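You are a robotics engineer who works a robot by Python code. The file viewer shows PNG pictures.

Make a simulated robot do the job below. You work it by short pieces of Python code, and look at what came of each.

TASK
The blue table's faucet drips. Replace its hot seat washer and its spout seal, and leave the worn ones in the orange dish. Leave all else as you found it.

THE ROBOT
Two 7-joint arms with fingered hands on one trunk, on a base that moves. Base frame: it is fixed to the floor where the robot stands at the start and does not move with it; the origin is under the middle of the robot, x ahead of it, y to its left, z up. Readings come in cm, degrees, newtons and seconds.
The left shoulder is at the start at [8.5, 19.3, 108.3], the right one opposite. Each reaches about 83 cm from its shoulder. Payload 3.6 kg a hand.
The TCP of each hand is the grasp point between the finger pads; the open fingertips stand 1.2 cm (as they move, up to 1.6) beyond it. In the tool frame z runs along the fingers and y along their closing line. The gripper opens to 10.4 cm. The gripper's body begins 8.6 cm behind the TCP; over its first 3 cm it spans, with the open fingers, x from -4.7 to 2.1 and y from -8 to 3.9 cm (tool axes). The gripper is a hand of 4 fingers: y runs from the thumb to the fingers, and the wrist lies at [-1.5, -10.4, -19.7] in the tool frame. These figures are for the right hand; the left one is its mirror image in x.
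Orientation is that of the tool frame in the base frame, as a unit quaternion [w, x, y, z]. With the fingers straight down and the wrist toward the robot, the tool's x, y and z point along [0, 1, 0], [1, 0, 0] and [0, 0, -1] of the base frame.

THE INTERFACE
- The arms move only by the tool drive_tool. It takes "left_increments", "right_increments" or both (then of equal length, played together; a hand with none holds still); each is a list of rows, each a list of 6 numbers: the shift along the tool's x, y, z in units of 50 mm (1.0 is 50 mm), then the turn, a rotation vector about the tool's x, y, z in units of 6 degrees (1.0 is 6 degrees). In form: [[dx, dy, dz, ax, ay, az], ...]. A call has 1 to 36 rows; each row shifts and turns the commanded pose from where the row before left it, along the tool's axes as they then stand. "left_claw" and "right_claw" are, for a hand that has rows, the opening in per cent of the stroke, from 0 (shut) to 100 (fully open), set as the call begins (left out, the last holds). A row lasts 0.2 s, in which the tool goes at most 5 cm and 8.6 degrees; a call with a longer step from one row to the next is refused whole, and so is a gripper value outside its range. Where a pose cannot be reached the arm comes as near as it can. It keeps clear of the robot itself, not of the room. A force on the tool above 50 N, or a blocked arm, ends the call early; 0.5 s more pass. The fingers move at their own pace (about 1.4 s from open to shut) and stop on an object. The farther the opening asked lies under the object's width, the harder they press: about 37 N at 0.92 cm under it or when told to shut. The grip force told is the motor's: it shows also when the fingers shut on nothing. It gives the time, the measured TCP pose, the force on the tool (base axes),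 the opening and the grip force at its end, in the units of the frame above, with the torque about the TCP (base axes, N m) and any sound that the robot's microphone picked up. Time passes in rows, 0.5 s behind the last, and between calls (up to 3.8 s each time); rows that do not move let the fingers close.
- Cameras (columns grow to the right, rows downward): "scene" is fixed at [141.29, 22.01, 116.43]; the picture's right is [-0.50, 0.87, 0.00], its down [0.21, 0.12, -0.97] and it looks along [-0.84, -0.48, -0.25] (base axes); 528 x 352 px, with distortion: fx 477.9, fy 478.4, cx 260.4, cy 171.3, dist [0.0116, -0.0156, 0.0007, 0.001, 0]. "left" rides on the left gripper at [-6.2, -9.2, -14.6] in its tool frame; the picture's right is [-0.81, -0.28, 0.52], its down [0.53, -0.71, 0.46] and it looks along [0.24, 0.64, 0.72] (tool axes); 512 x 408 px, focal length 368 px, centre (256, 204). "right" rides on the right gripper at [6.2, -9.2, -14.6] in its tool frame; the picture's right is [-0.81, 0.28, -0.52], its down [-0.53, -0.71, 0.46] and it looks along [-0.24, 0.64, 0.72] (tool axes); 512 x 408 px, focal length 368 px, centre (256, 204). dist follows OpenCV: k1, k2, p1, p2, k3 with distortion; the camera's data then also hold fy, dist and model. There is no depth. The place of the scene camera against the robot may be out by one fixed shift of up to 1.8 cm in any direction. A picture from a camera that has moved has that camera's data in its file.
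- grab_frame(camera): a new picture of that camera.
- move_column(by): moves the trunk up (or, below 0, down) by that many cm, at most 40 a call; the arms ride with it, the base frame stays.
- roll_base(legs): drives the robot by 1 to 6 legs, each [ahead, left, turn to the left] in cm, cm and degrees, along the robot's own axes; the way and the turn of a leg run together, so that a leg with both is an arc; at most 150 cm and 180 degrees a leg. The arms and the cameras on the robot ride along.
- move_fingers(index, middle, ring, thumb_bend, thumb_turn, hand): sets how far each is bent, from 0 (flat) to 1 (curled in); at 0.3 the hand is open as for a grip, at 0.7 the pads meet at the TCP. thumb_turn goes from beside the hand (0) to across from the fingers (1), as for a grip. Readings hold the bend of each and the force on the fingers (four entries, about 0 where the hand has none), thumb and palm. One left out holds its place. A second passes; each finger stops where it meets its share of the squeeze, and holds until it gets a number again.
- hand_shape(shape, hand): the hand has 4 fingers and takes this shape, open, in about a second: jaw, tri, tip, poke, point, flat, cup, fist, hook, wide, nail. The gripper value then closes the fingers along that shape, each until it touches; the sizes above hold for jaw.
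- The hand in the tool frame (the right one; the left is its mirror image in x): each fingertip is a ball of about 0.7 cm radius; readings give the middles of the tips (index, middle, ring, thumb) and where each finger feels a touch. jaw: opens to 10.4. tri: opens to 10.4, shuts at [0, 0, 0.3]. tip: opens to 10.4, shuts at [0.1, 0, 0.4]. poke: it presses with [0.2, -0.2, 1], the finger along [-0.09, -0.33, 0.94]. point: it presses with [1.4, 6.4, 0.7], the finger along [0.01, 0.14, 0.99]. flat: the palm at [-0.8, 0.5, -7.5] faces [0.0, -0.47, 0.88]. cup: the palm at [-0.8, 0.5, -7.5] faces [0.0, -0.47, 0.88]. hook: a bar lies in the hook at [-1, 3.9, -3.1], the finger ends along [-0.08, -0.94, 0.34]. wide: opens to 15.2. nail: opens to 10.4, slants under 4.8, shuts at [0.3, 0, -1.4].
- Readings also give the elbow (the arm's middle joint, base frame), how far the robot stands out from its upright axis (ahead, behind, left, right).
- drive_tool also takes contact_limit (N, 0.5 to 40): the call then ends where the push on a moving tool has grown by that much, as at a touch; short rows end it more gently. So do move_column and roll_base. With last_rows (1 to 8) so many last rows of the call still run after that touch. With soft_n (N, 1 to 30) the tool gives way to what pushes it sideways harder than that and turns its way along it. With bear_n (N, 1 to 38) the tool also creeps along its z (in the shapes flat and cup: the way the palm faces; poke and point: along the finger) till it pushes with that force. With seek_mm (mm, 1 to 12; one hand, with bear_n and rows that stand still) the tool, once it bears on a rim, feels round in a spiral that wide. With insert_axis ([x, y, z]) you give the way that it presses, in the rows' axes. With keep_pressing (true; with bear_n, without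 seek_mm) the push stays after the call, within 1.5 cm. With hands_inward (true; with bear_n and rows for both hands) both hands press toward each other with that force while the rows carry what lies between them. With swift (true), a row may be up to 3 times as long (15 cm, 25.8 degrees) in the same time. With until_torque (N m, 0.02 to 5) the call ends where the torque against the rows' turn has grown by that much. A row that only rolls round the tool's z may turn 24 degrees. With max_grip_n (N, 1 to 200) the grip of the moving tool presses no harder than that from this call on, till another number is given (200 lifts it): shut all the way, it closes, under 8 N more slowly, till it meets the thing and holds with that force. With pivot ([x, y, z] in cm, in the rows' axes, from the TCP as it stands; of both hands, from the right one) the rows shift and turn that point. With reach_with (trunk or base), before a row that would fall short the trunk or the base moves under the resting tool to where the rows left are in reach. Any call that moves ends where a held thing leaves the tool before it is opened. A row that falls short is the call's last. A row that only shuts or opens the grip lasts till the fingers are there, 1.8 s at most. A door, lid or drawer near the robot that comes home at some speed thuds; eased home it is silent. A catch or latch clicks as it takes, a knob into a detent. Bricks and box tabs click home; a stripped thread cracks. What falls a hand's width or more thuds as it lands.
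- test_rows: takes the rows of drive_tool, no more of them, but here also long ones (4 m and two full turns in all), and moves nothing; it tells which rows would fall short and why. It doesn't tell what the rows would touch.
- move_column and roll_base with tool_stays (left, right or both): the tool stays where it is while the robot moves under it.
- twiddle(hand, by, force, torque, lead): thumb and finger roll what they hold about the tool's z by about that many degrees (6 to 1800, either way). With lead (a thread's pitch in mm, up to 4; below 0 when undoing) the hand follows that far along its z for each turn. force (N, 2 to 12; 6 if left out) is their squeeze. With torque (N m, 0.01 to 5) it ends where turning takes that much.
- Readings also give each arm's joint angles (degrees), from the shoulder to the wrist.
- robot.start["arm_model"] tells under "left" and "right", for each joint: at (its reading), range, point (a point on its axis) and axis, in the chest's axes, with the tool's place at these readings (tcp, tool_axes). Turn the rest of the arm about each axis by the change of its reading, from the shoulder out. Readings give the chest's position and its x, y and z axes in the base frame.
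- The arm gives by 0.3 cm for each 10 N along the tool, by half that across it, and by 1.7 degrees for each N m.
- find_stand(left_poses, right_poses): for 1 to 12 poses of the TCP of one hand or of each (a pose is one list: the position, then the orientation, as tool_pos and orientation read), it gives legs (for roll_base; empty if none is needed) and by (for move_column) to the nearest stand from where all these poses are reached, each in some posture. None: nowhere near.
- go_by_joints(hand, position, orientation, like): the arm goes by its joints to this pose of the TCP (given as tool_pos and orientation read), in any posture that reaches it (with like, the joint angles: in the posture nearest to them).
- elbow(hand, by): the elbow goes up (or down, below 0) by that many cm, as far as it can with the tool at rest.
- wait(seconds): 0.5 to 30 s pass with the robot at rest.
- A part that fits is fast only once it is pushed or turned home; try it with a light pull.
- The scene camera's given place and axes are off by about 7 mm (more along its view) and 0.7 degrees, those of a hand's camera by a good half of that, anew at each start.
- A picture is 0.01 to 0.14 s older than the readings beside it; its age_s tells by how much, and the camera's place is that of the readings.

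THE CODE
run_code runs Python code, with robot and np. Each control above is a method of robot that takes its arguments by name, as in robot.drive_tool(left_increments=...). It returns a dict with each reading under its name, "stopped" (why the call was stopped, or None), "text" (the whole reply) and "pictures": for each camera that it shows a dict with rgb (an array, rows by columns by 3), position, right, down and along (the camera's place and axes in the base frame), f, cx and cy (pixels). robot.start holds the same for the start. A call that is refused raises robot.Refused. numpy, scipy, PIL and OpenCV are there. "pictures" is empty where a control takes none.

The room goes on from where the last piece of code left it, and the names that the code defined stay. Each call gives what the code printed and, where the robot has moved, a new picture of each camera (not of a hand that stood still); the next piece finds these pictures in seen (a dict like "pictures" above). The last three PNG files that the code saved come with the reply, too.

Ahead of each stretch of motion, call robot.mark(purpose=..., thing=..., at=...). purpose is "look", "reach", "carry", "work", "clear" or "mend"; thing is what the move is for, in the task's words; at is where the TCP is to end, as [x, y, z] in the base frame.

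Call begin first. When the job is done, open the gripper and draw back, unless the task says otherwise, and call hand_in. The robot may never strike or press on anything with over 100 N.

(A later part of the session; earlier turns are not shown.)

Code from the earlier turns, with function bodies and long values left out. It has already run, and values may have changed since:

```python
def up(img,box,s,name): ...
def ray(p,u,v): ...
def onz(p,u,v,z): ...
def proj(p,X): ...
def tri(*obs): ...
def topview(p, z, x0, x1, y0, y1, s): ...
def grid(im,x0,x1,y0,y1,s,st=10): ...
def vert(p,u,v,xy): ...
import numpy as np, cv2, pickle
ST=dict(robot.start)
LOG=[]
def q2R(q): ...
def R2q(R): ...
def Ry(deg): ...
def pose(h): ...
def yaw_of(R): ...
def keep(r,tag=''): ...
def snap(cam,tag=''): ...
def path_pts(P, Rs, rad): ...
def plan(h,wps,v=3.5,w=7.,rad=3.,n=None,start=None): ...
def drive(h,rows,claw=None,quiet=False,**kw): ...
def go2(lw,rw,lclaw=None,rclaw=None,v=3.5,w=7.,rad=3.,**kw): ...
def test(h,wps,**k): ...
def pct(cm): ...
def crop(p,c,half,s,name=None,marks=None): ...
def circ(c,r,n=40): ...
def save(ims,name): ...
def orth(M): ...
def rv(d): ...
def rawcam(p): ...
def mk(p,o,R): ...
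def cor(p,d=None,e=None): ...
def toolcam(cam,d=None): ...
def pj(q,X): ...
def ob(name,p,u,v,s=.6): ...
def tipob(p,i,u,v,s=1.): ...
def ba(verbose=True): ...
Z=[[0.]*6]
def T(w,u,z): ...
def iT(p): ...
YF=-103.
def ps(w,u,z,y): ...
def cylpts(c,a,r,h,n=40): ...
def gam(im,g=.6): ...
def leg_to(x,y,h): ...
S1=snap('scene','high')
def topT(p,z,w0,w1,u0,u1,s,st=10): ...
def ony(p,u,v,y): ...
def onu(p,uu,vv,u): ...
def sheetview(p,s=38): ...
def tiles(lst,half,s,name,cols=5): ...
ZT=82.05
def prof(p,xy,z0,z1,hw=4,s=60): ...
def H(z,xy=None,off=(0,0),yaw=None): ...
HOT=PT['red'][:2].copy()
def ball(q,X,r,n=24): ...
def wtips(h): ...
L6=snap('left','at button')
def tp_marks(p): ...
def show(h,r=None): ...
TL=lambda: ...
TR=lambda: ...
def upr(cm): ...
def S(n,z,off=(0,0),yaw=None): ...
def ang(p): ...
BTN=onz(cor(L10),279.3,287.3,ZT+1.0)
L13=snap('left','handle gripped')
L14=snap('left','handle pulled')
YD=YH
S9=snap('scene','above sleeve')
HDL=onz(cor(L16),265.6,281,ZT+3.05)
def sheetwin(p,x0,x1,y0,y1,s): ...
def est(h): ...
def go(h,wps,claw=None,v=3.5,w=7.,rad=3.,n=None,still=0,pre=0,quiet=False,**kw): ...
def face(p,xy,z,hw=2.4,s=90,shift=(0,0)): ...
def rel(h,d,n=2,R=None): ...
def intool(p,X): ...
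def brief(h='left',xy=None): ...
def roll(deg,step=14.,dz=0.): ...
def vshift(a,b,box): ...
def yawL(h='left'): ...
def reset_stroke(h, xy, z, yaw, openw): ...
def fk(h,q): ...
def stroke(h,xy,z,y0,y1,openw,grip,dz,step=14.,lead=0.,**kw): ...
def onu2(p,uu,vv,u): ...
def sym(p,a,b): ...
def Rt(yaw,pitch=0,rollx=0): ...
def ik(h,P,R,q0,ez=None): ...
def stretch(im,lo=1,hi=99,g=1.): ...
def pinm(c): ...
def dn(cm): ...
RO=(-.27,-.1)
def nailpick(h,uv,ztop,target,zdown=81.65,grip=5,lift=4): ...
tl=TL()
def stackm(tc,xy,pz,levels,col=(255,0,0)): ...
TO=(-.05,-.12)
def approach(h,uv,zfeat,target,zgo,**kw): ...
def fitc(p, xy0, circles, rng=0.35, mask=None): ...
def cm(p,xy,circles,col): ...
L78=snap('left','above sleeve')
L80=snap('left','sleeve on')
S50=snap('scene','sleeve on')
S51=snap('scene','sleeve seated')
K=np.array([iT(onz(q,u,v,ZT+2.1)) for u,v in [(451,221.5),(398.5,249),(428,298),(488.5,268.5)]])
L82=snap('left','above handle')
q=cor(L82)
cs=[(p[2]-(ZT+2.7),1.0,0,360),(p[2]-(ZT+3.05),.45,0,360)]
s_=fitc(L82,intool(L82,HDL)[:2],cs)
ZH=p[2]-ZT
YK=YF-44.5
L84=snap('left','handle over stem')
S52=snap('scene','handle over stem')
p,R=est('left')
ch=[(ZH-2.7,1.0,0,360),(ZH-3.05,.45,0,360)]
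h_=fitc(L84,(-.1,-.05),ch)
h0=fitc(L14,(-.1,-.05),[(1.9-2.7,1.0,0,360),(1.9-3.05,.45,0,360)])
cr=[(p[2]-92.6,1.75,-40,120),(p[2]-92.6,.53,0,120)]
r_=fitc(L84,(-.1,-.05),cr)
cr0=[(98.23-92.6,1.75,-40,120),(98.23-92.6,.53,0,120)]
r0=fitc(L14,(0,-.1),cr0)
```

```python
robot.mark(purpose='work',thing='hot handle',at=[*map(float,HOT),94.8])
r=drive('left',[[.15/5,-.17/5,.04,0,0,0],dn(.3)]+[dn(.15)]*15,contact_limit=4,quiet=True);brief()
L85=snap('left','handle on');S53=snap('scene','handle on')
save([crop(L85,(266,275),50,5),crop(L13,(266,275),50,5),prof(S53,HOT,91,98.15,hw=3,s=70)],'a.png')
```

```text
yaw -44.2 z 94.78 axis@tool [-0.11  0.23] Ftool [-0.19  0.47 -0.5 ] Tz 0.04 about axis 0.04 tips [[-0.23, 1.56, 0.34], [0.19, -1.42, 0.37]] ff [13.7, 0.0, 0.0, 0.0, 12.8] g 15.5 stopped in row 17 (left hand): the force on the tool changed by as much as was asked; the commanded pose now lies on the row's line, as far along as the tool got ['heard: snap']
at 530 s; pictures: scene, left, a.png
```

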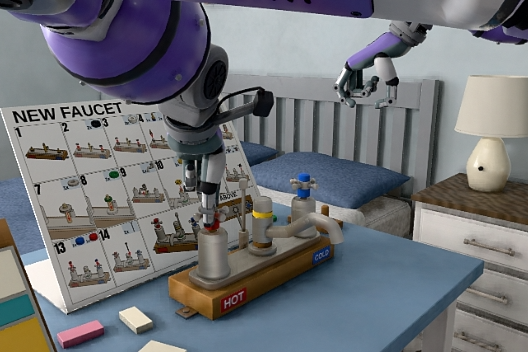

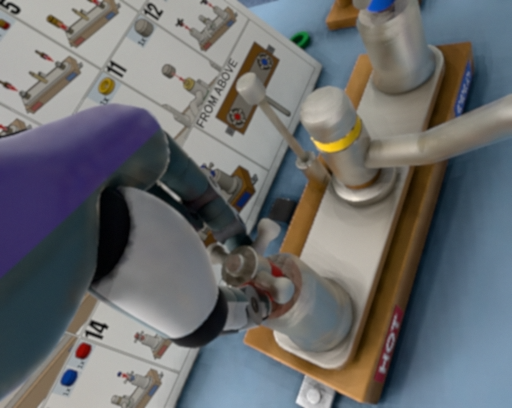

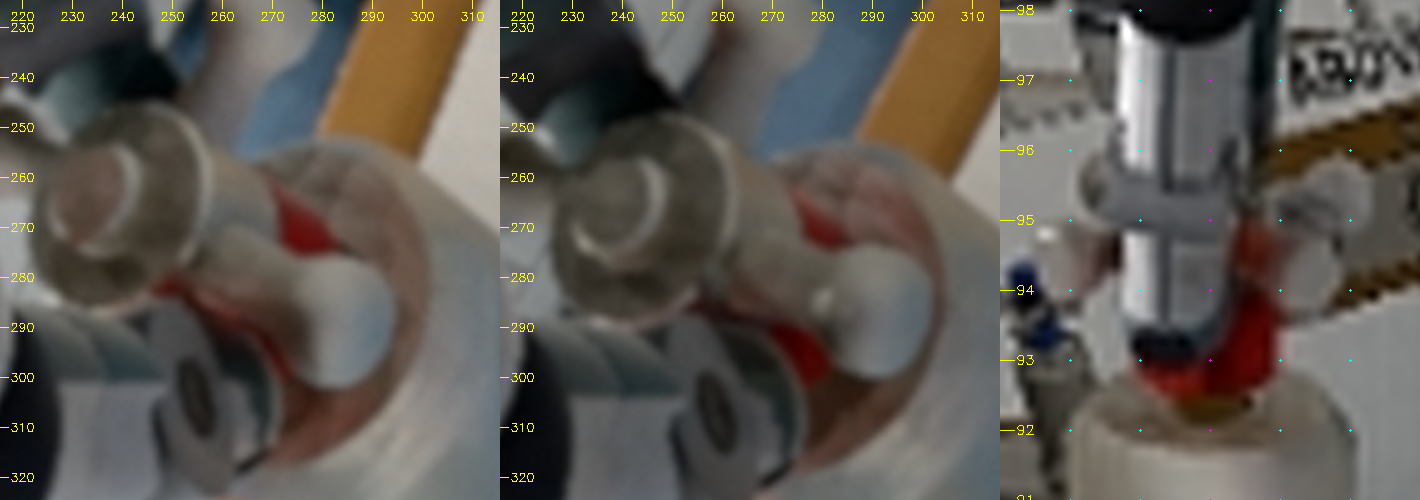

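```python
r=drive('left',[upr(.12)]*2+Z*2,quiet=True);brief()
L86=snap('left','handle pull test');S54=snap('scene','handle pull test')
def face2(p,xy,z,hw=3.6,s=70):
    im=face(p,xy,z,hw,s);c=im.shape[0]//2;cv2.line(im,(0,c),(2*c,c),(255,0,255),1);cv2.line(im,(c,0),(c,2*c),(255,0,255),1);return im
save([face2(L86,HOT,95.0),face2(L6,HOT,95.0),prof(S54,HOT,91,98.2,hw=3,s=70)],'a.png')
```

```text
yaw -44.2 z 94.81 axis@tool [-0.17  0.22] Ftool [-1.15  0.33  3.6 ] Tz -0.03 about axis -0.03 tips [[-0.23, 1.56, 0.34], [0.12, -1.4, 0.34]] ff [14.2, 0.0, 0.0, 0.0, 13.3] g 14.9  []
at 531 s; pictures: scene, a.png
```

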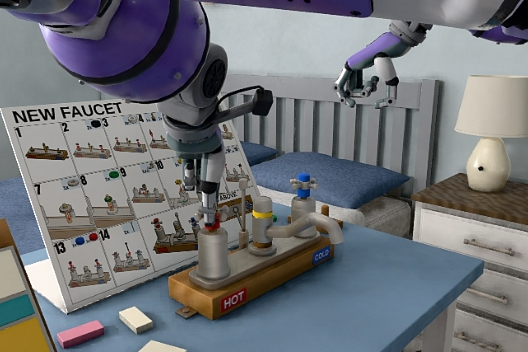

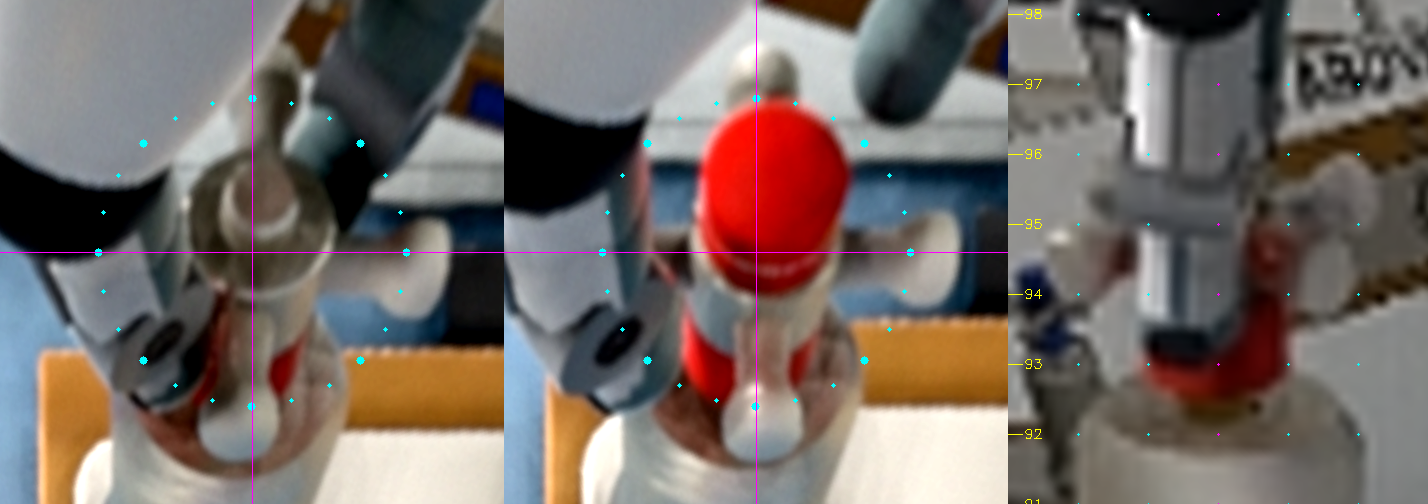

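```python
import inspect
show('left'); show('right')
print(ST.keys())
```

```text
[left] t=531.1 pos [ 89.87 -15.92  94.81] T [-0.03 10.46 94.81] yaw -44.2 tilt [-0.   0.2] F [-0.9, 0.8, -3.6] Tq [-0.04, 0.04, -0.03] gap 1.62 grip 14.9
    tips [[-0.23, 1.56, 0.34], [0.95, -0.27, -5.9], [2.48, -0.38, -6.57], [0.12, -1.4, 0.34]] ff [14.2, 0.0, 0.0, 0.0, 13.3, 0.0] q [125.3, 30.5, -113.1, 97.3, 78.2, -37.1, 29.9]
     left_touch: [[-0.18, 1.21, 0.4], -, -, [-0.11, -0.92, 0.39]]
[right] t=531.1 pos [ 55.96  -6.07 106.04] T [ -2.   -24.8  106.04] yaw 12.2 tilt [0.2 0.1] F [-0.4, -0.1, 0.0] Tq [0.02, -0.02, 0.01] gap 3.28 grip 0.1
    tips [[0.15, 2.44, -1.37], [-0.77, -0.24, -4.74], [-2.45, -0.63, -5.61], [0.27, -2.48, -1.44]] ff [0.1, 0.1, 0.1, 0.0, 0.1, 0.1] q [112.3, 76.5, -75.6, 105.3, 80.9, -65.8, 19.3]
dict_keys(['stopped', 'text', 'clock', 'left_tool_pos', 'left_orientation', 'left_contact_force', 'left_ft_torque', 'left_finger_gap', 'left_grip_force', 'left_shape', 'left_bend', 'left_finger forces', 'left_fingertips', 'left_joint angles', 'left_elbow', 'right_tool_pos', 'right_orientation', 'right_contact_force', 'right_ft_torque', 'right_finger_gap', 'right_grip_force', 'right_shape', 'right_bend', 'right_finger forces', 'right_fingertips', 'right_joint angles', 'right_elbow', 'trunk travel left (down, up)', 'robot x, y, heading', 'stands out', 'chest position', 'chest axes', 'pictures', 'arm_model', "right joints allow a turn about the tool's z of", 'stopped in row 18 (right hand)', 'left_mean force', 'right_mean force', 'right_touch', 'stopped in row 8 (right hand)', 'cut short', "left joints allow a turn about the tool's z of", 'left_touch', 'heard', 'stopped in row 8 (left hand)', 'stopped in row 9 (left hand)', 'stopped in row 7 (left hand)', 'fingers rolled',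 'strokes', 'stopped in row 2 (left hand)', 'stopped in row 10 (left hand)', 'stopped in row 17 (right hand)', 'stopped in row 15 (left hand)', 'stopped in row 13 (left hand)', 'stopped in row 23 (left hand)', 'stopped in row 18 (left hand)', 'stopped in row 17 (left hand)'])
at 531 s; pictures: none, as the robot has not moved
```

```python
from PIL import Image
a=snap('scene','ctx');b=snap('left','ctx');c=snap('right','ctx')
Image.fromarray(a['rgb']).resize((1584,1056),Image.LANCZOS).save('s.png')
Image.fromarray(b['rgb']).resize((1024,816),Image.LANCZOS).save('l.png')
Image.fromarray(c['rgb']).resize((1024,816),Image.LANCZOS).save('r.png')
```

```text
at 531 s; pictures: s.png, l.png, r.png
```

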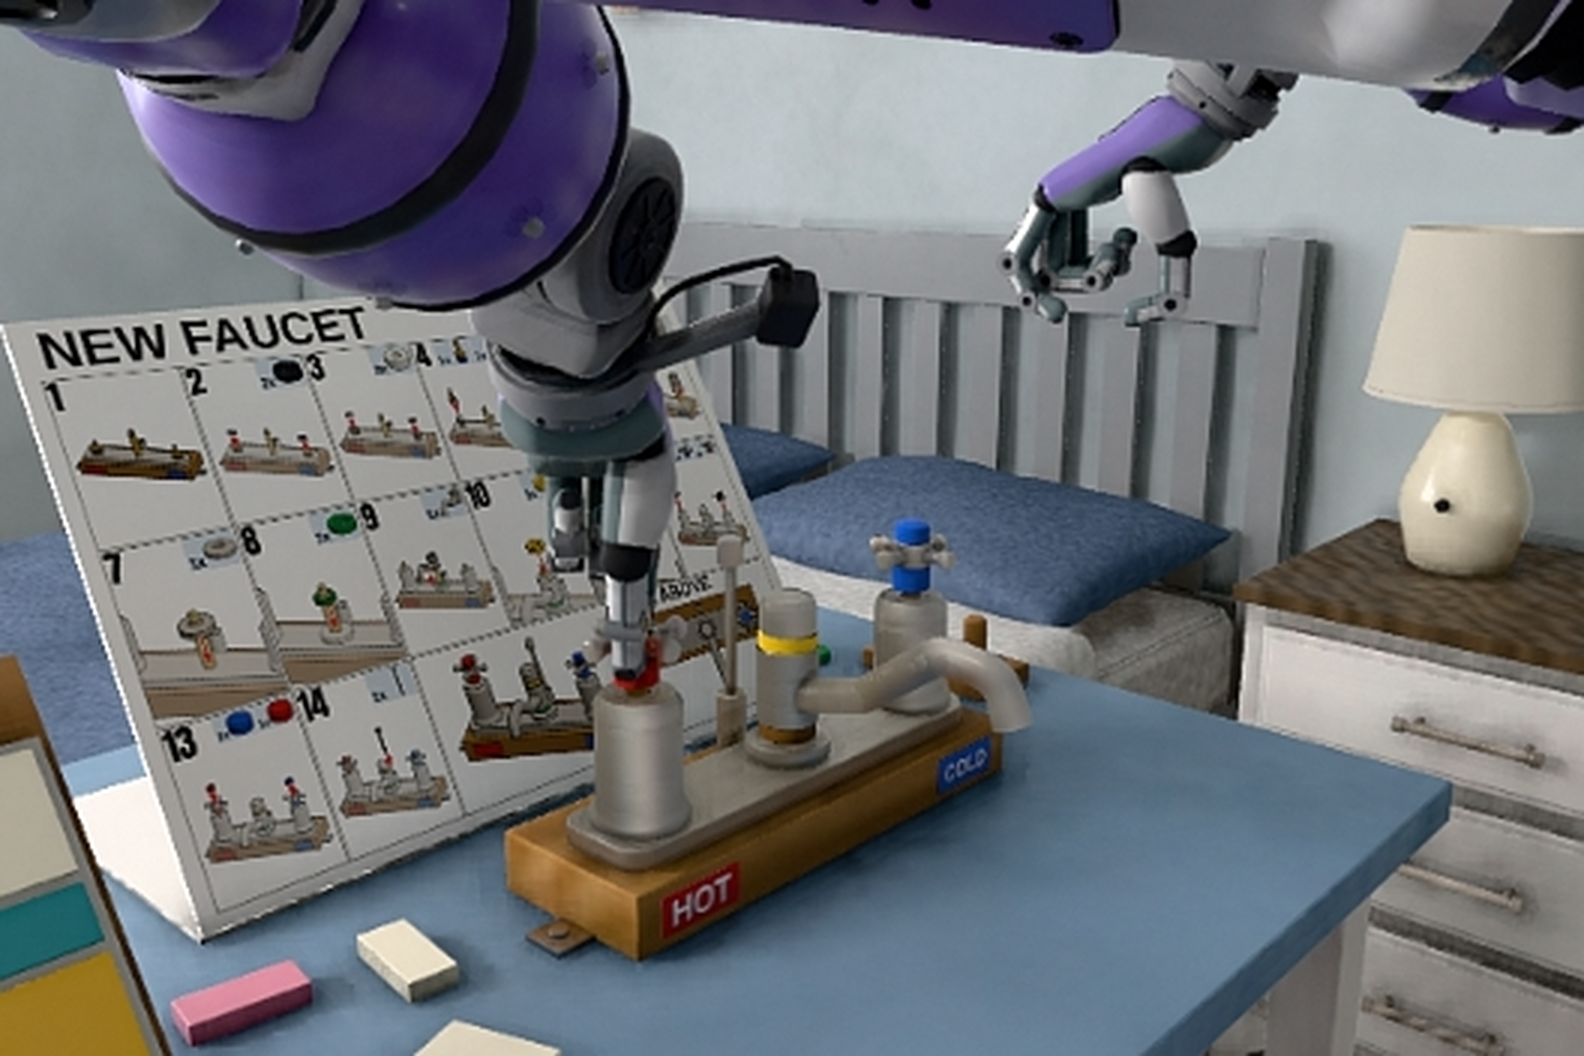

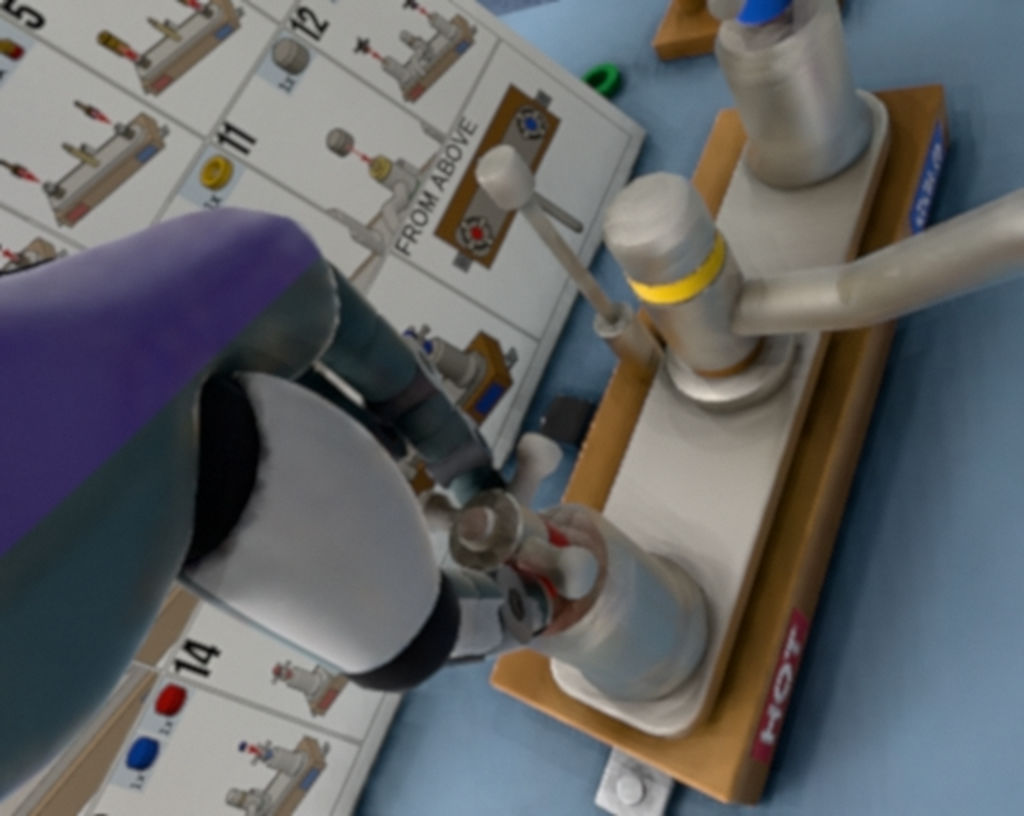

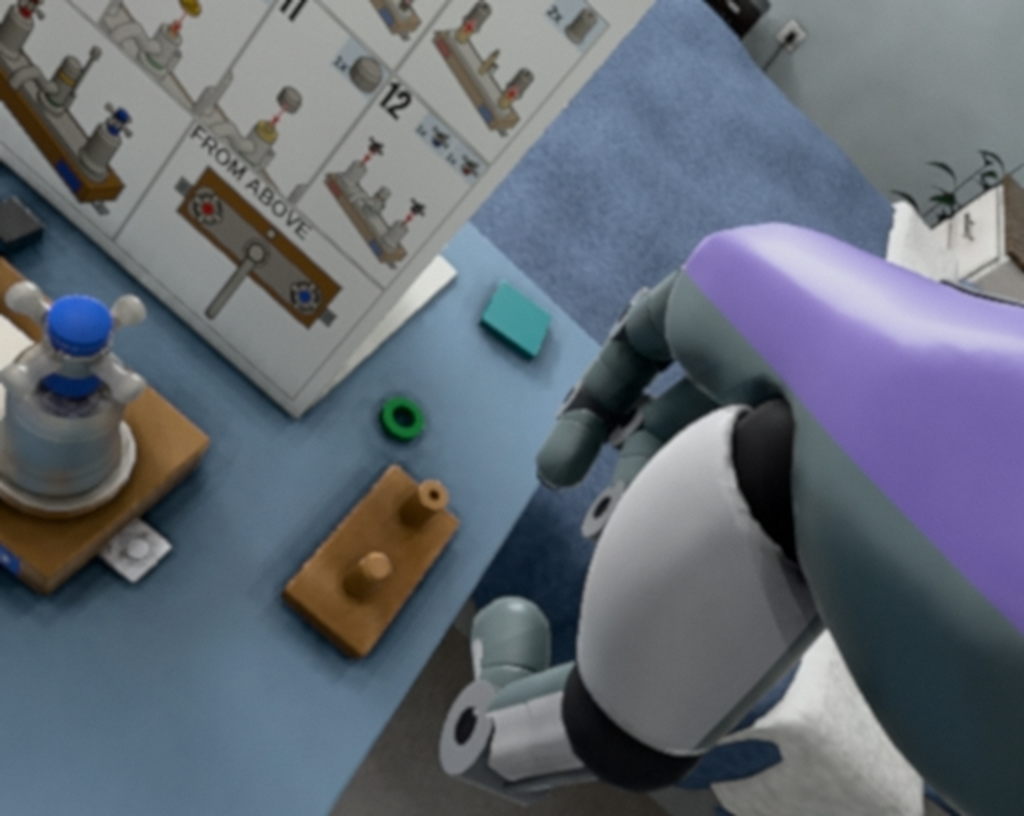

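```python
robot.mark(purpose='work',thing='hot handle (square its arms)',at=[89.6,-15.9,94.6])
drive('left',[[0,0,.024,0,0,-.42]]*2,quiet=True);brief('left',HOT)
robot.mark(purpose='clear',thing='hot handle',at=[89.6,-15.9,100])
drive('left',Z*2+[upr(.6),upr(1.2),upr(1.8),upr(1.4),upr(.6)],claw=pct(3.8));
a=snap('scene','handle on');b=snap('left','handle on')
save([prof(a,HOT,88,100,5,60),crop(b,(256,280),120,3)],'a.png')
```

```text
yaw -39.7 z 94.70 axis@tool [-0.16  0.25] Ftool [-1.19  1.23 -0.4 ] Tz -0.04 about axis -0.04 tips [[-0.23, 1.56, 0.34], [-0.08, -1.31, 0.27]] ff [14.9, 0.0, 0.0, 0.0, 14.1] g 14.8  []
[left] t=535.6 pos [ 89.98 -15.91 100.36] T [ -0.07  10.56 100.36] yaw -39.6 tilt [-0.2 -0.1] F [0.0, -0.1, 0.0] Tq [-0.01, 0.02, 0.01] gap 3.67 grip 0.0
    tips [[-0.03, 2.6, 0.43], [0.91, -0.26, -4.66], [2.52, -0.72, -5.57], [-0.1, -2.55, 0.27]] ff [0.0, 0.0, 0.1, 0.0, 0.0, 0.0] q [131.2, 31.2, -110.6, 99.8, 80.6, -43.2, 35.2]
at 536 s; pictures: scene, left, a.png
```

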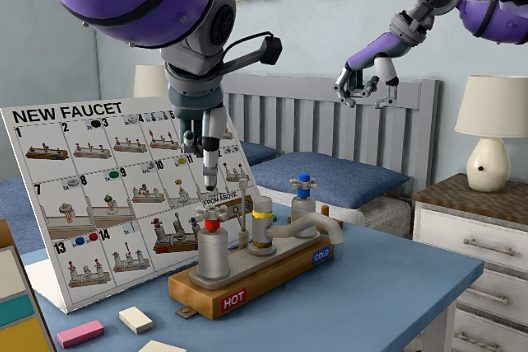

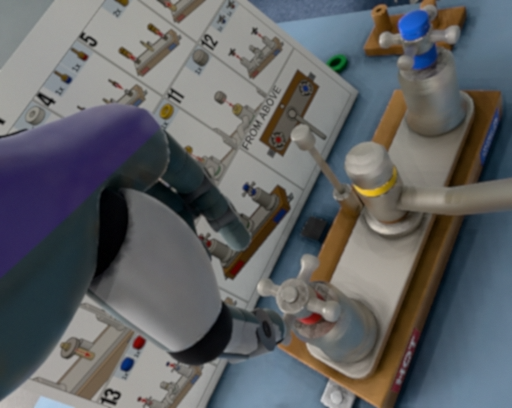

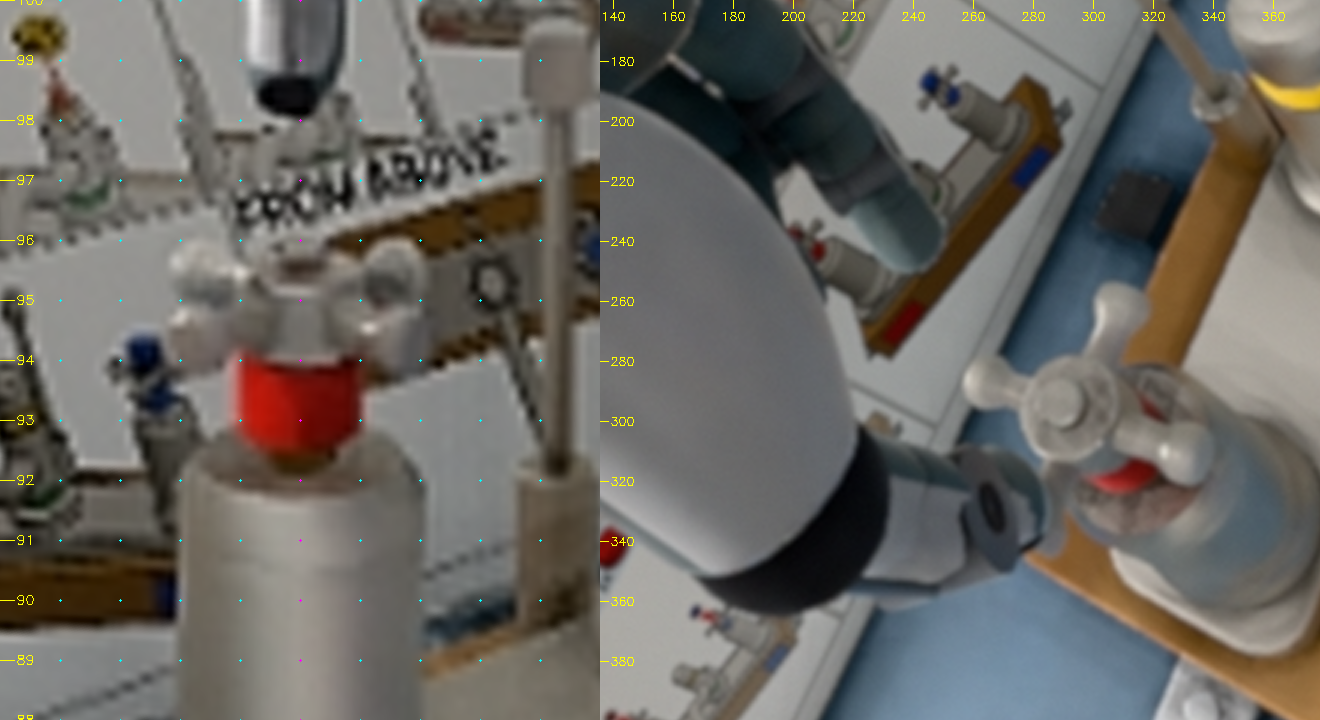

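```python
p,R=est('left');c=onz(toolcam('left'),292.3,295.2,p[2]-96.2);print('stud in tool',c,'->',p+R@c, 'HOT',HOT)
STUD=(p+R@c)[:2]
YB=YF-42
robot.mark(purpose='reach',thing='red button',at=[101.3,1.0,87])
keep(robot.hand_shape(shape='nail',hand='left'))
go('left',[(T(-10,15,100),Ry(YB)),(H(94,BTN,RO,YB)),(H(87.5,BTN,RO,YB))],claw=pct(3.0),rad=4)
b=snap('left','above button');p,R=est('left');print(p,ST['left_elbow'])
print(proj(toolcam('left'),[RO[0],RO[1],p[2]-83.05]))
save([crop(b,(280,300),100,4)],'a.png')
```

```text
stud in tool [-0.44 -0.07  4.14] -> [ 89.71 -15.5   96.2 ] HOT [ 89.59 -15.89]
[left] t=539.6 pos [101.42   0.7   87.82] T [-18.83  17.97  87.82] yaw -41.7 tilt [ 0. -0.] F [-0.1, 0.0, 0.4] Tq [0.0, -0.01, -0.01] gap 3.06 grip 0.1
    tips [[-0.2, 2.15, -1.38], [0.89, -0.37, -4.74], [2.55, -0.68, -5.57], [-0.17, -2.29, -1.55]] ff [0.0, 0.0, 0.0, 0.0, 0.1, 0.0] q [113.8, 55.7, -119.8, 138.3, 30.8, -47.8, 62.7]
[101.47   0.7   87.82] [137.93, 4.02, 118.32]
[294.85 299.97]
at 540 s; pictures: scene, left, a.png
```

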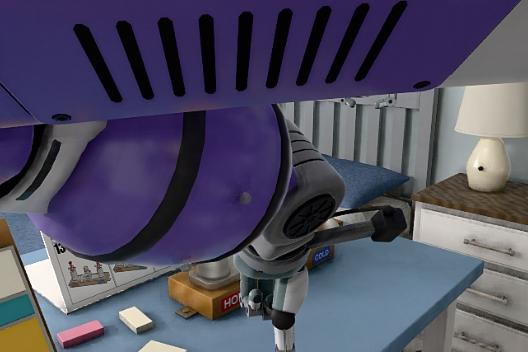

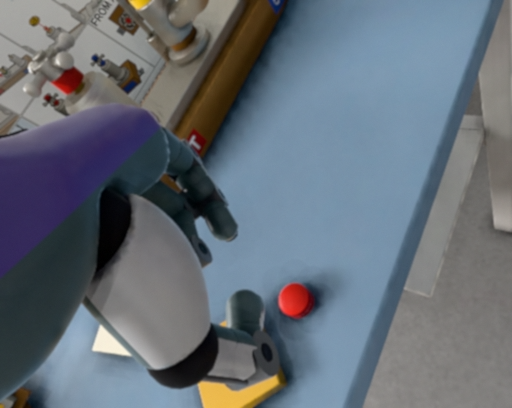

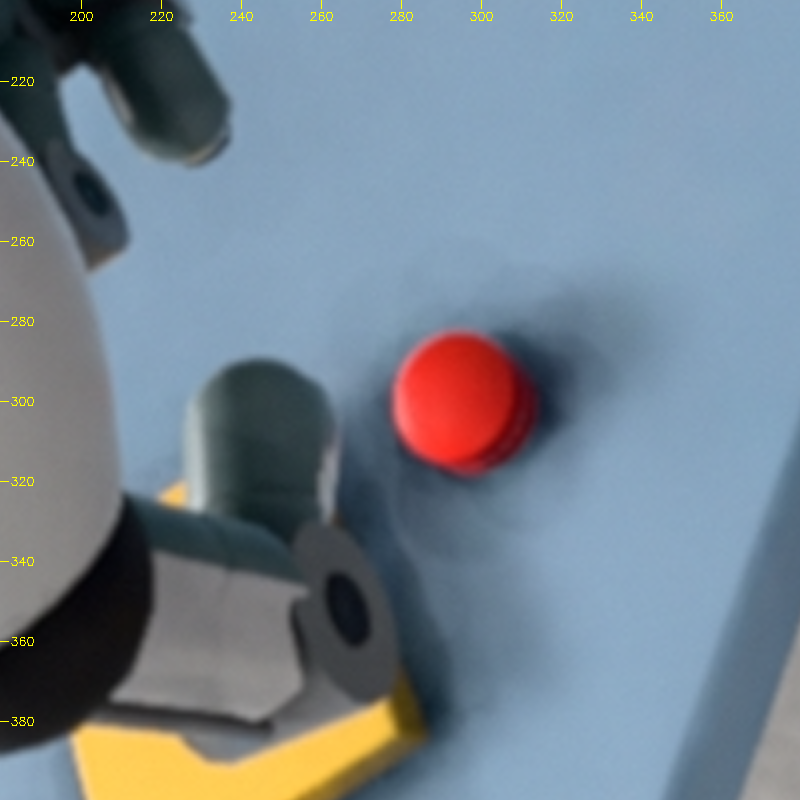

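```python
p,R=est('left');tc_=toolcam('left')
for nm,uv,z in [('btn',(293.3,299.3),83.05),('c1top',(277,365),82.9),('c1top2',(283,380),82.9),('c1bot',(287,384),82.05),('c2',(263,328),82.9),('c3',(220,323),82.9),('c4',(197,383),82.9)]:
    c=onz(tc_,*uv,p[2]-z);print(nm,c,iT(p+R@c))
im=topT(cor(b),82.9,-26,-8,12,30,45,2)
save([im],'a.png')
```

```text
btn [-0.2  -0.02  4.77] [-18.98  17.89  83.05]
c1top [ 2.11 -2.84  4.92] [-19.56  21.49  82.9 ]
c1top2 [ 2.03 -3.67  4.92] [-20.23  21.99  82.9 ]
c1bot [ 2.26 -3.71  5.77] [-20.11  22.18  82.05]
c2 [ 2.25 -0.59  4.92] [-17.78  20.1   82.9 ]
c3 [5.02 1.08 4.92] [-14.69  21.05  82.9 ]
c4 [ 7.53 -1.63  4.92] [-15.04  24.73  82.9 ]
at 540 s; pictures: a.png
```

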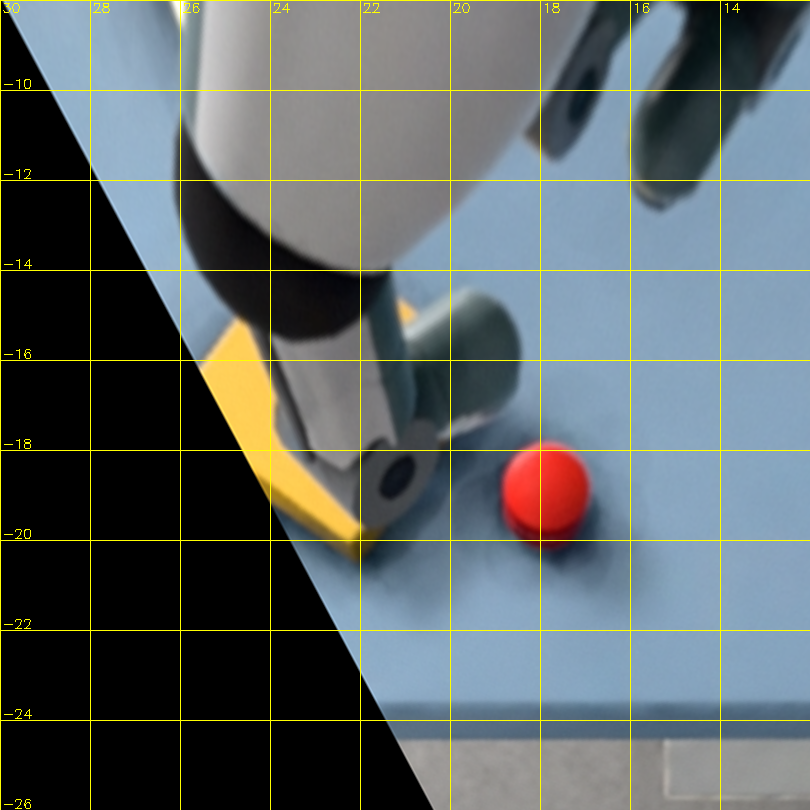

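```python
robot.mark(purpose='reach',thing='red button',at=[101.4,0.7,81.3])
a,b,zc=nailpick('left',(293.3,299.3),83.05,RO,zdown=81.65,grip=6,lift=4);print('zc',zc)
save([crop(a,(256,270),70,5),crop(b,(256,270),70,5)],'a.png')
```

```text
seen at [-0.2  -0.02  4.77]
down z 81.26 [0.3, -1.3, 2.3]
[left] t=544.7 pos [101.41   0.76  84.57] T [-18.88  17.95  84.57] yaw -41.7 tilt [0.2 0. ] F [0.5, -0.9, -0.1] Tq [0.03, -0.02, 0.02] gap 1.34 grip 6.1
    tips [[-0.37, 1.47, -1.24], [0.92, -0.27, -5.82], [2.46, -0.51, -6.56], [-0.25, -1.55, -1.5]] ff [5.5, 0.1, 0.1, 0.0, 5.5, 0.0] q [108.3, 54.3, -120.1, 135.0, 24.5, -46.5, 64.7]
     left_touch: [[-0.32, 0.92, -1.39], -, -, [-0.23, -1.04, -1.52]]
zc 81.27024800168293
at 545 s; pictures: scene, left, a.png
```

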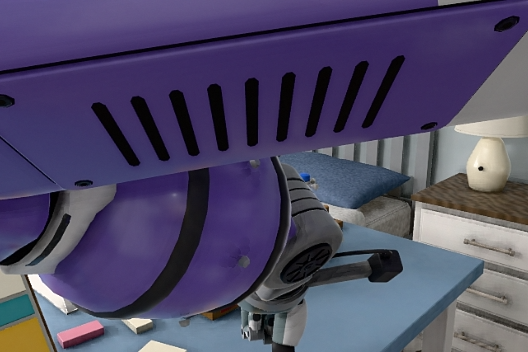

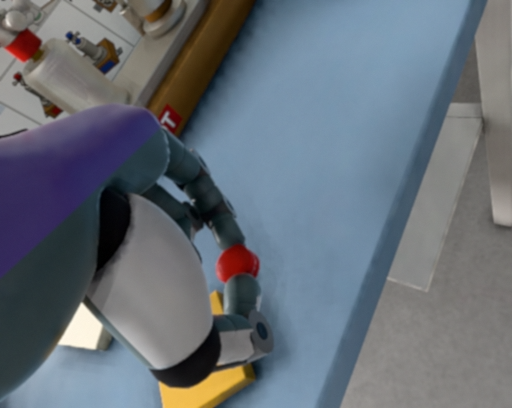

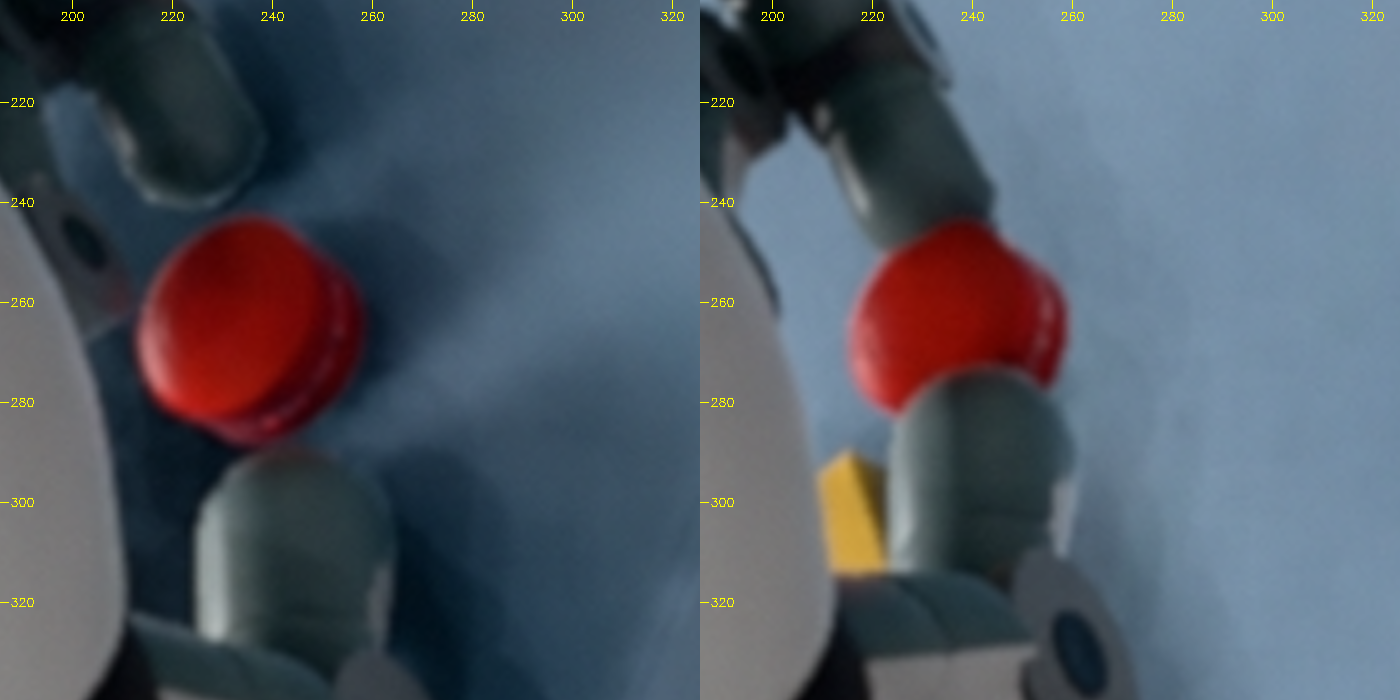

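```python
robot.mark(purpose='carry',thing='red button',at=[89.8,-15.9,99])
go('left',[(H(93,BTN,RO,YB)),(T(-10,14,100),Ry(YB)),(H(100,HOT,RO,YB)),(H(98.8,HOT,RO,YB))],rad=3.5,still=1)
a=snap('scene','button above');b=snap('left','button above');p,R=est('left');print(p,ST['left_elbow'])
bc=[(-1.72,.93,120,260),(-.8,.93,-40,40)]
cb=fitc(b,RO,bc);print('button in hand',cb)
zs=p[2]-96.0;sc=[(zs,.47,0,360),(zs+.35,1.0,-60,100)]
cs=fitc(b,RO,sc,rng=.5);print('stud',cs)
save([prof(a,HOT,91,103,5,60),crop(b,(262,280),60,6,marks=cm(b,cb,bc,(0,255,0))+cm(b,cs,sc,(0,255,255)))],'a.png')
```

```text
[left] t=547.3 pos [ 89.75 -16.29  98.52] T [ 0.35 10.43 98.52] yaw -42.3 tilt [-0.1  0.1] F [-0.5, -0.2, 0.4] Tq [-0.02, 0.0, 0.01] gap 1.34 grip 6.1
    tips [[-0.37, 1.47, -1.24], [0.92, -0.27, -5.82], [2.46, -0.51, -6.56], [-0.3, -1.53, -1.51]] ff [5.5, 0.1, 0.0, 0.1, 5.4, 0.1] q [128.7, 30.5, -111.7, 97.5, 81.5, -40.3, 30.7]
     left_touch: [[-0.29, 0.9, -1.32], -, -, [-0.28, -0.97, -1.52]]
[ 89.77 -16.22  98.51] [125.43, -1.73, 125.78]
button in hand [-0.22 -0.12]
stud [-0.39 -0.2 ]
at 547 s; pictures: scene, left, a.png
```

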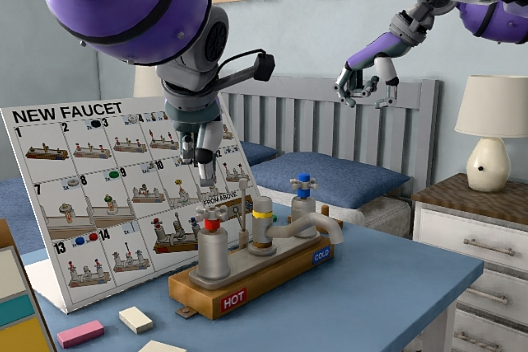

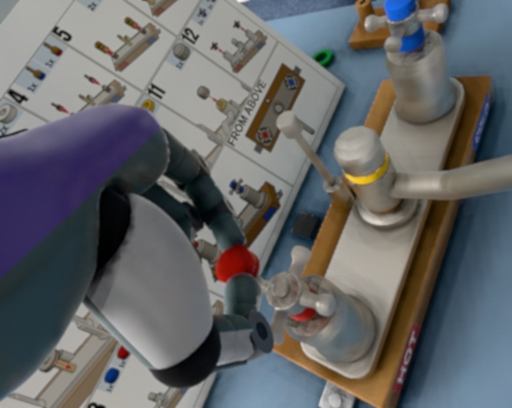

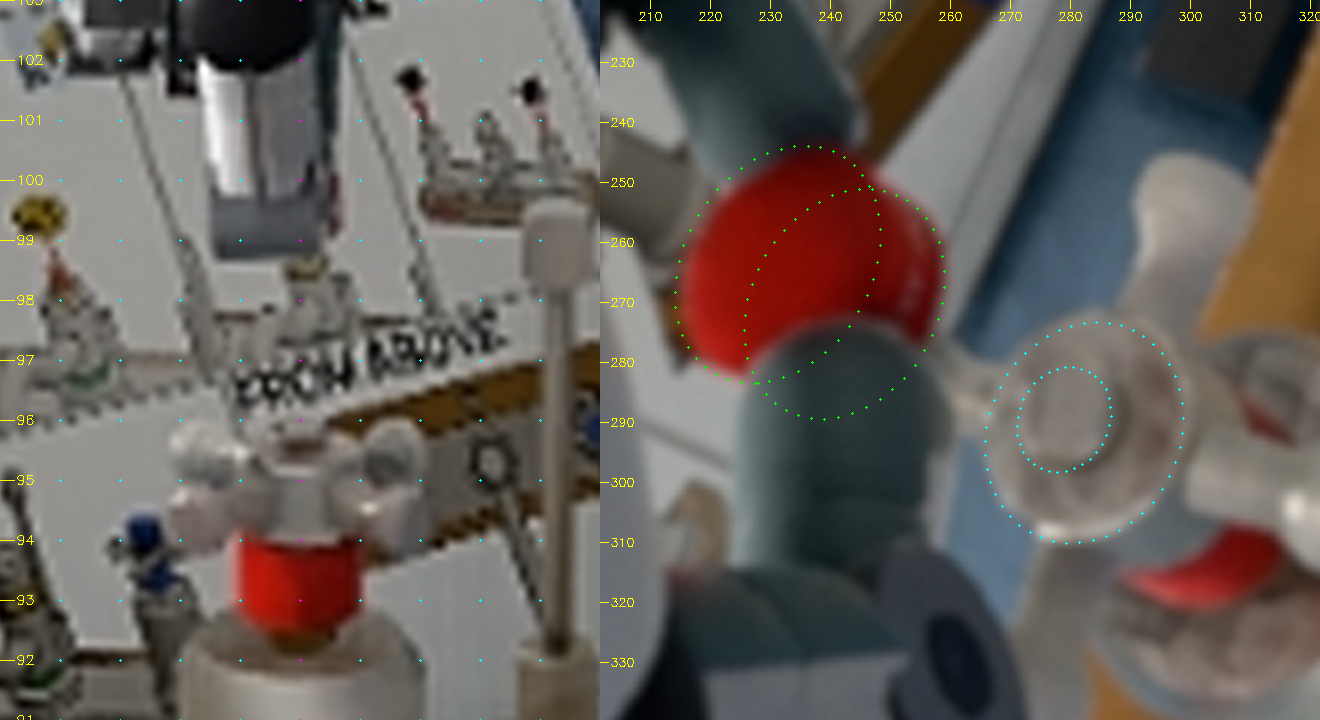

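```python
robot.mark(purpose='carry',thing='red button',at=[89.7,-16.0,94.9])
drive('left',[[-.19/5,-.08/5,.7/5,0,0,0],dn(1.1),dn(.7),dn(.3)],quiet=True)
a=snap('scene','button low');b=snap('left','button low');print(est('left')[0])
drive('left',[dn(.12)]*8,contact_limit=3.5,quiet=True);brief('left',HOT)
a2=snap('scene','button on');b2=snap('left','button on')
save([prof(a,HOT,93,99,3,70),prof(a2,HOT,93,99,3,70),crop(b2,(256,275),42,5)],'a.png')
```

```text
[ 89.54 -15.91  95.84]
yaw -42.3 z 95.08 axis@tool [-0.09 -0.12] Ftool [ 0.13  0.34 -3.4 ] Tz -0.04 about axis -0.04 tips [[-0.36, 1.38, -1.5], [-0.39, -1.59, -1.49]] ff [6.5, 0.0, 0.0, 0.0, 6.8] g 6.3  []
at 550 s; pictures: scene, left, a.png
```

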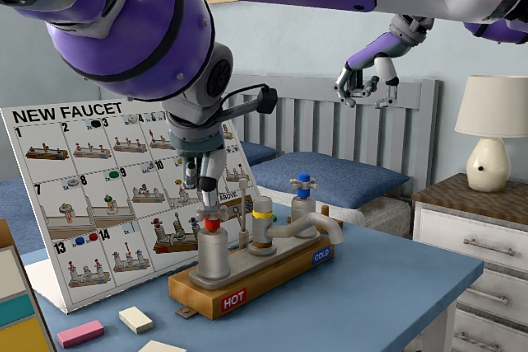

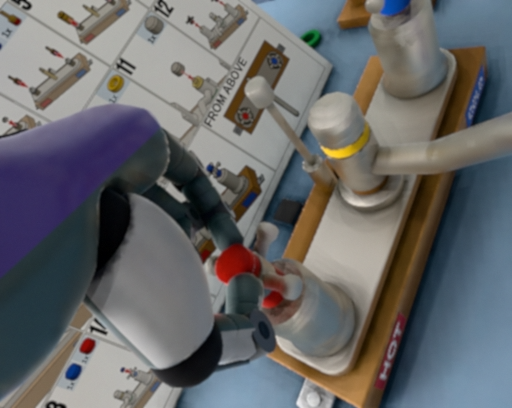

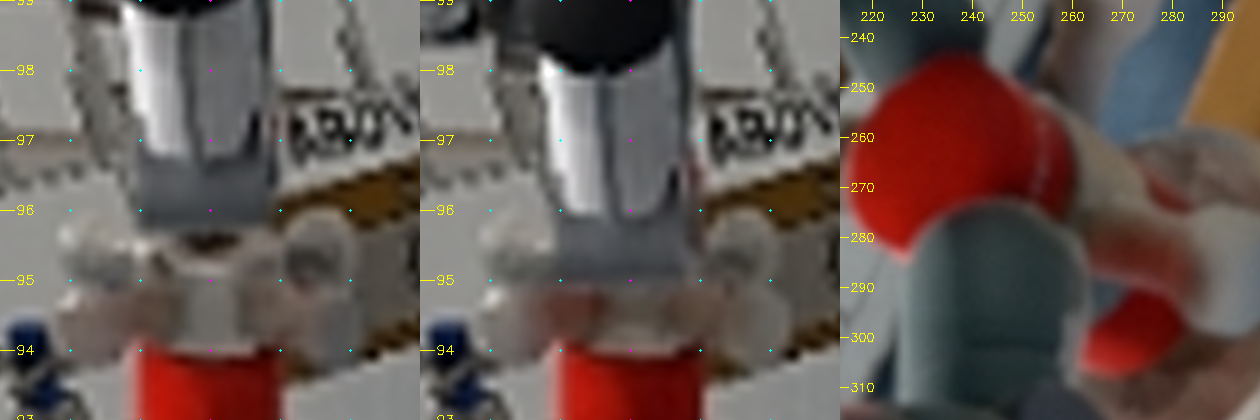

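```python
robot.mark(purpose='work',thing='red button (press home)',at=[89.55,-15.9,94.8])
drive('left',Z*5,claw=0,max_grip_n=9,bear_n=7,quiet=True);brief('left',HOT);print(ST['text'])
a2=snap('scene','button on');b2=snap('left','button on')
save([prof(a2,HOT,93,99,3,70),crop(b2,(256,275),42,5)],'a.png')
```

```text
yaw -42.0 z 94.90 axis@tool [ 0.04 -0.09] Ftool [ 0.3   0.12 -5.9 ] Tz 0.01 about axis 0.01 tips [[-0.29, 1.31, -1.37], [-0.32, -1.52, -1.49]] ff [9.0, 0.0, 0.0, 0.0, 9.1] g 8.8  []
clock: 551.5
left_tool_pos: [89.5, -15.91, 94.9]
left_orientation: [0.002, 0.887, -0.462, -0.001]
left_contact_force: [0.1, -0.3, 5.9]
left_mean force: [0.54, -0.34, 5.37]
left_ft_torque: [0.0, 0.04, 0.01]
left_finger_gap: 1.44
left_grip_force: 8.8
left_shape: nail
left_bend: [0.74, 1.0, 1.0, 0.5, 1.0]
left_finger forces: [9.0, 0.0, 0.0, 0.0, 9.1, 0.1]
left_fingertips: [[-0.29, 1.31, -1.37], [0.92, -0.27, -5.82], [2.46, -0.51, -6.56], [-0.32, -1.52, -1.49]]
left_touch: [[-0.08, 0.75, -1.23], -, -, [-0.28, -1.08, -1.44]]
left_joint angles: [124.4, 29.9, -112.8, 97.2, 74.9, -37.7, 34.4]
left_elbow: [125.05, -1.72, 123.84]
right_tool_pos: [55.99, -6.01, 106.04]
right_orientation: [-0.001, 1.0, -0.007, 0.002]
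right_contact_force: [0.2, -0.1, -0.4]
right_mean force: [0.21, 0.18, 0.01]
right_ft_torque: [0.01, -0.01, -0.04]
right_finger_gap: 3.28
right_grip_force: 0.0
right_shape: nail
right_bend: [0.69, 0.93, 0.95, 0.49, 1.0]
right_finger forces: [0.1, 0.1, 0.1, 0.0, 0.0, 0.0]
right_fingertips: [[0.15, 2.44, -1.37], [-0.77, -0.24, -4.74], [-2.45, -0.63, -5.61], [0.27, -2.48, -1.44]]
right_joint angles: [111.5, 76.5, -75.5, 105.2, 80.6, -65.5, 19.3]
right_elbow: [49.06, 32.48, 120.17]
left joints allow a turn about the tool's z of: [100.0, -160.0]
trunk travel left (down, up): [-43.1, 10.5]
robot x, y, heading: [100.19, 38.37, -101.7]
stands out: [60.9, 26.0, 39.8, 55.5]
chest position: [99.41, 34.0, 120.94]
chest axes: [[-0.1864, -0.8857, -0.4253], [0.9786, -0.2059, 0.0], [-0.0875, -0.4162, 0.905]]
at 552 s; pictures: scene, a.png
```

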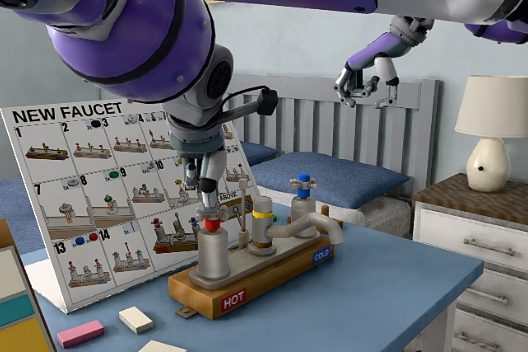

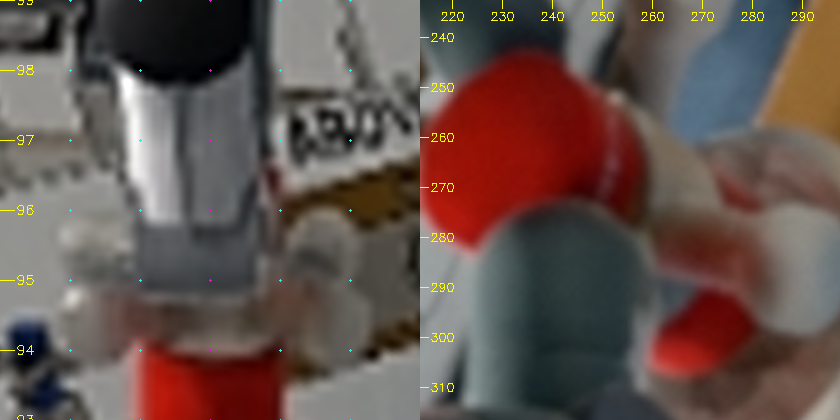

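```python
def avg(cam,n=6):
    ps=[robot.grab_frame(camera=cam)['pictures'][cam] for _ in range(n)]
    q=dict(snap(cam,'avg'));q['rgb']=np.mean([x['rgb'].astype(float) for x in ps],0).round().astype(np.uint8);return q
a3=avg('scene');b3=avg('left')
p,R=est('left');print(p)
bc=[(-1.92,.93,120,260),(-1.0,.93,-40,40)];cb=fitc(b3,RO,bc);print(cb)
hc=[(p[2]-95.65,1.0,-60,60)]
save([prof(S1,HOT,93,98,2.5,90),prof(a3,HOT,93,98,2.5,90),crop(b3,(250,268),37,6,marks=cm(b3,cb,bc,(0,255,0))+cm(b3,cb,hc,(0,255,255)))],'a.png')
save([crop(b3,(255,268),45,10)],'b.png')
print([ (i,l) for i,l in enumerate(LOG[-3:])] if isinstance(LOG[-1],str) else type(LOG[-1]))
```

```text
[ 89.57 -15.99  94.92]
[-0.32 -0.25]
Traceback (most recent call last):
  File "code131", line 8, in <module>
    save([prof(S1,HOT,93,98,2.5,90),prof(a3,HOT,93,98,2.5,90),crop(b3,(250,268),37,6,marks=cm(b3,cb,bc,(0,255,0))+cm(b3,cb,hc,(0,255,255)))],'a.png')
    ~~~~^^^^^^^^^^^^^^^^^^^^^^^^^^^^^^^^^^^^^^^^^^^^^^^^^^^^^^^^^^^^^^^^^^^^^^^^^^^^^^^^^^^^^^^^^^^^^^^^^^^^^^^^^^^^^^^^^^^^^^^^^^^^^^^^^^^^^^^^^^^^^
ValueError: all the input array dimensions except for the concatenation axis must match exactly, but along dimension 0, the array at index 0 has size 450 and the array at index 2 has size 444
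at 552 s; pictures: none, as the robot has not moved
```

```python
def save(ims,name):
    h=max(i.shape[0] for i in ims)
    Image.fromarray(np.hstack([np.pad(np.asarray(i),((0,h-i.shape[0]),(0,0),(0,0))) for i in ims])).save(name)
save([prof(S1,HOT,93,98,2.5,90),prof(a3,HOT,93,98,2.5,90),crop(b3,(250,268),37,6,marks=cm(b3,cb,bc,(0,255,0))+cm(b3,cb,hc,(0,255,255)))],'a.png')
save([crop(b3,(255,268),45,10)],'b.png')
print(type(LOG[-1]))
```

```text
<class 'dict'>
at 552 s; pictures: a.png, b.png
```

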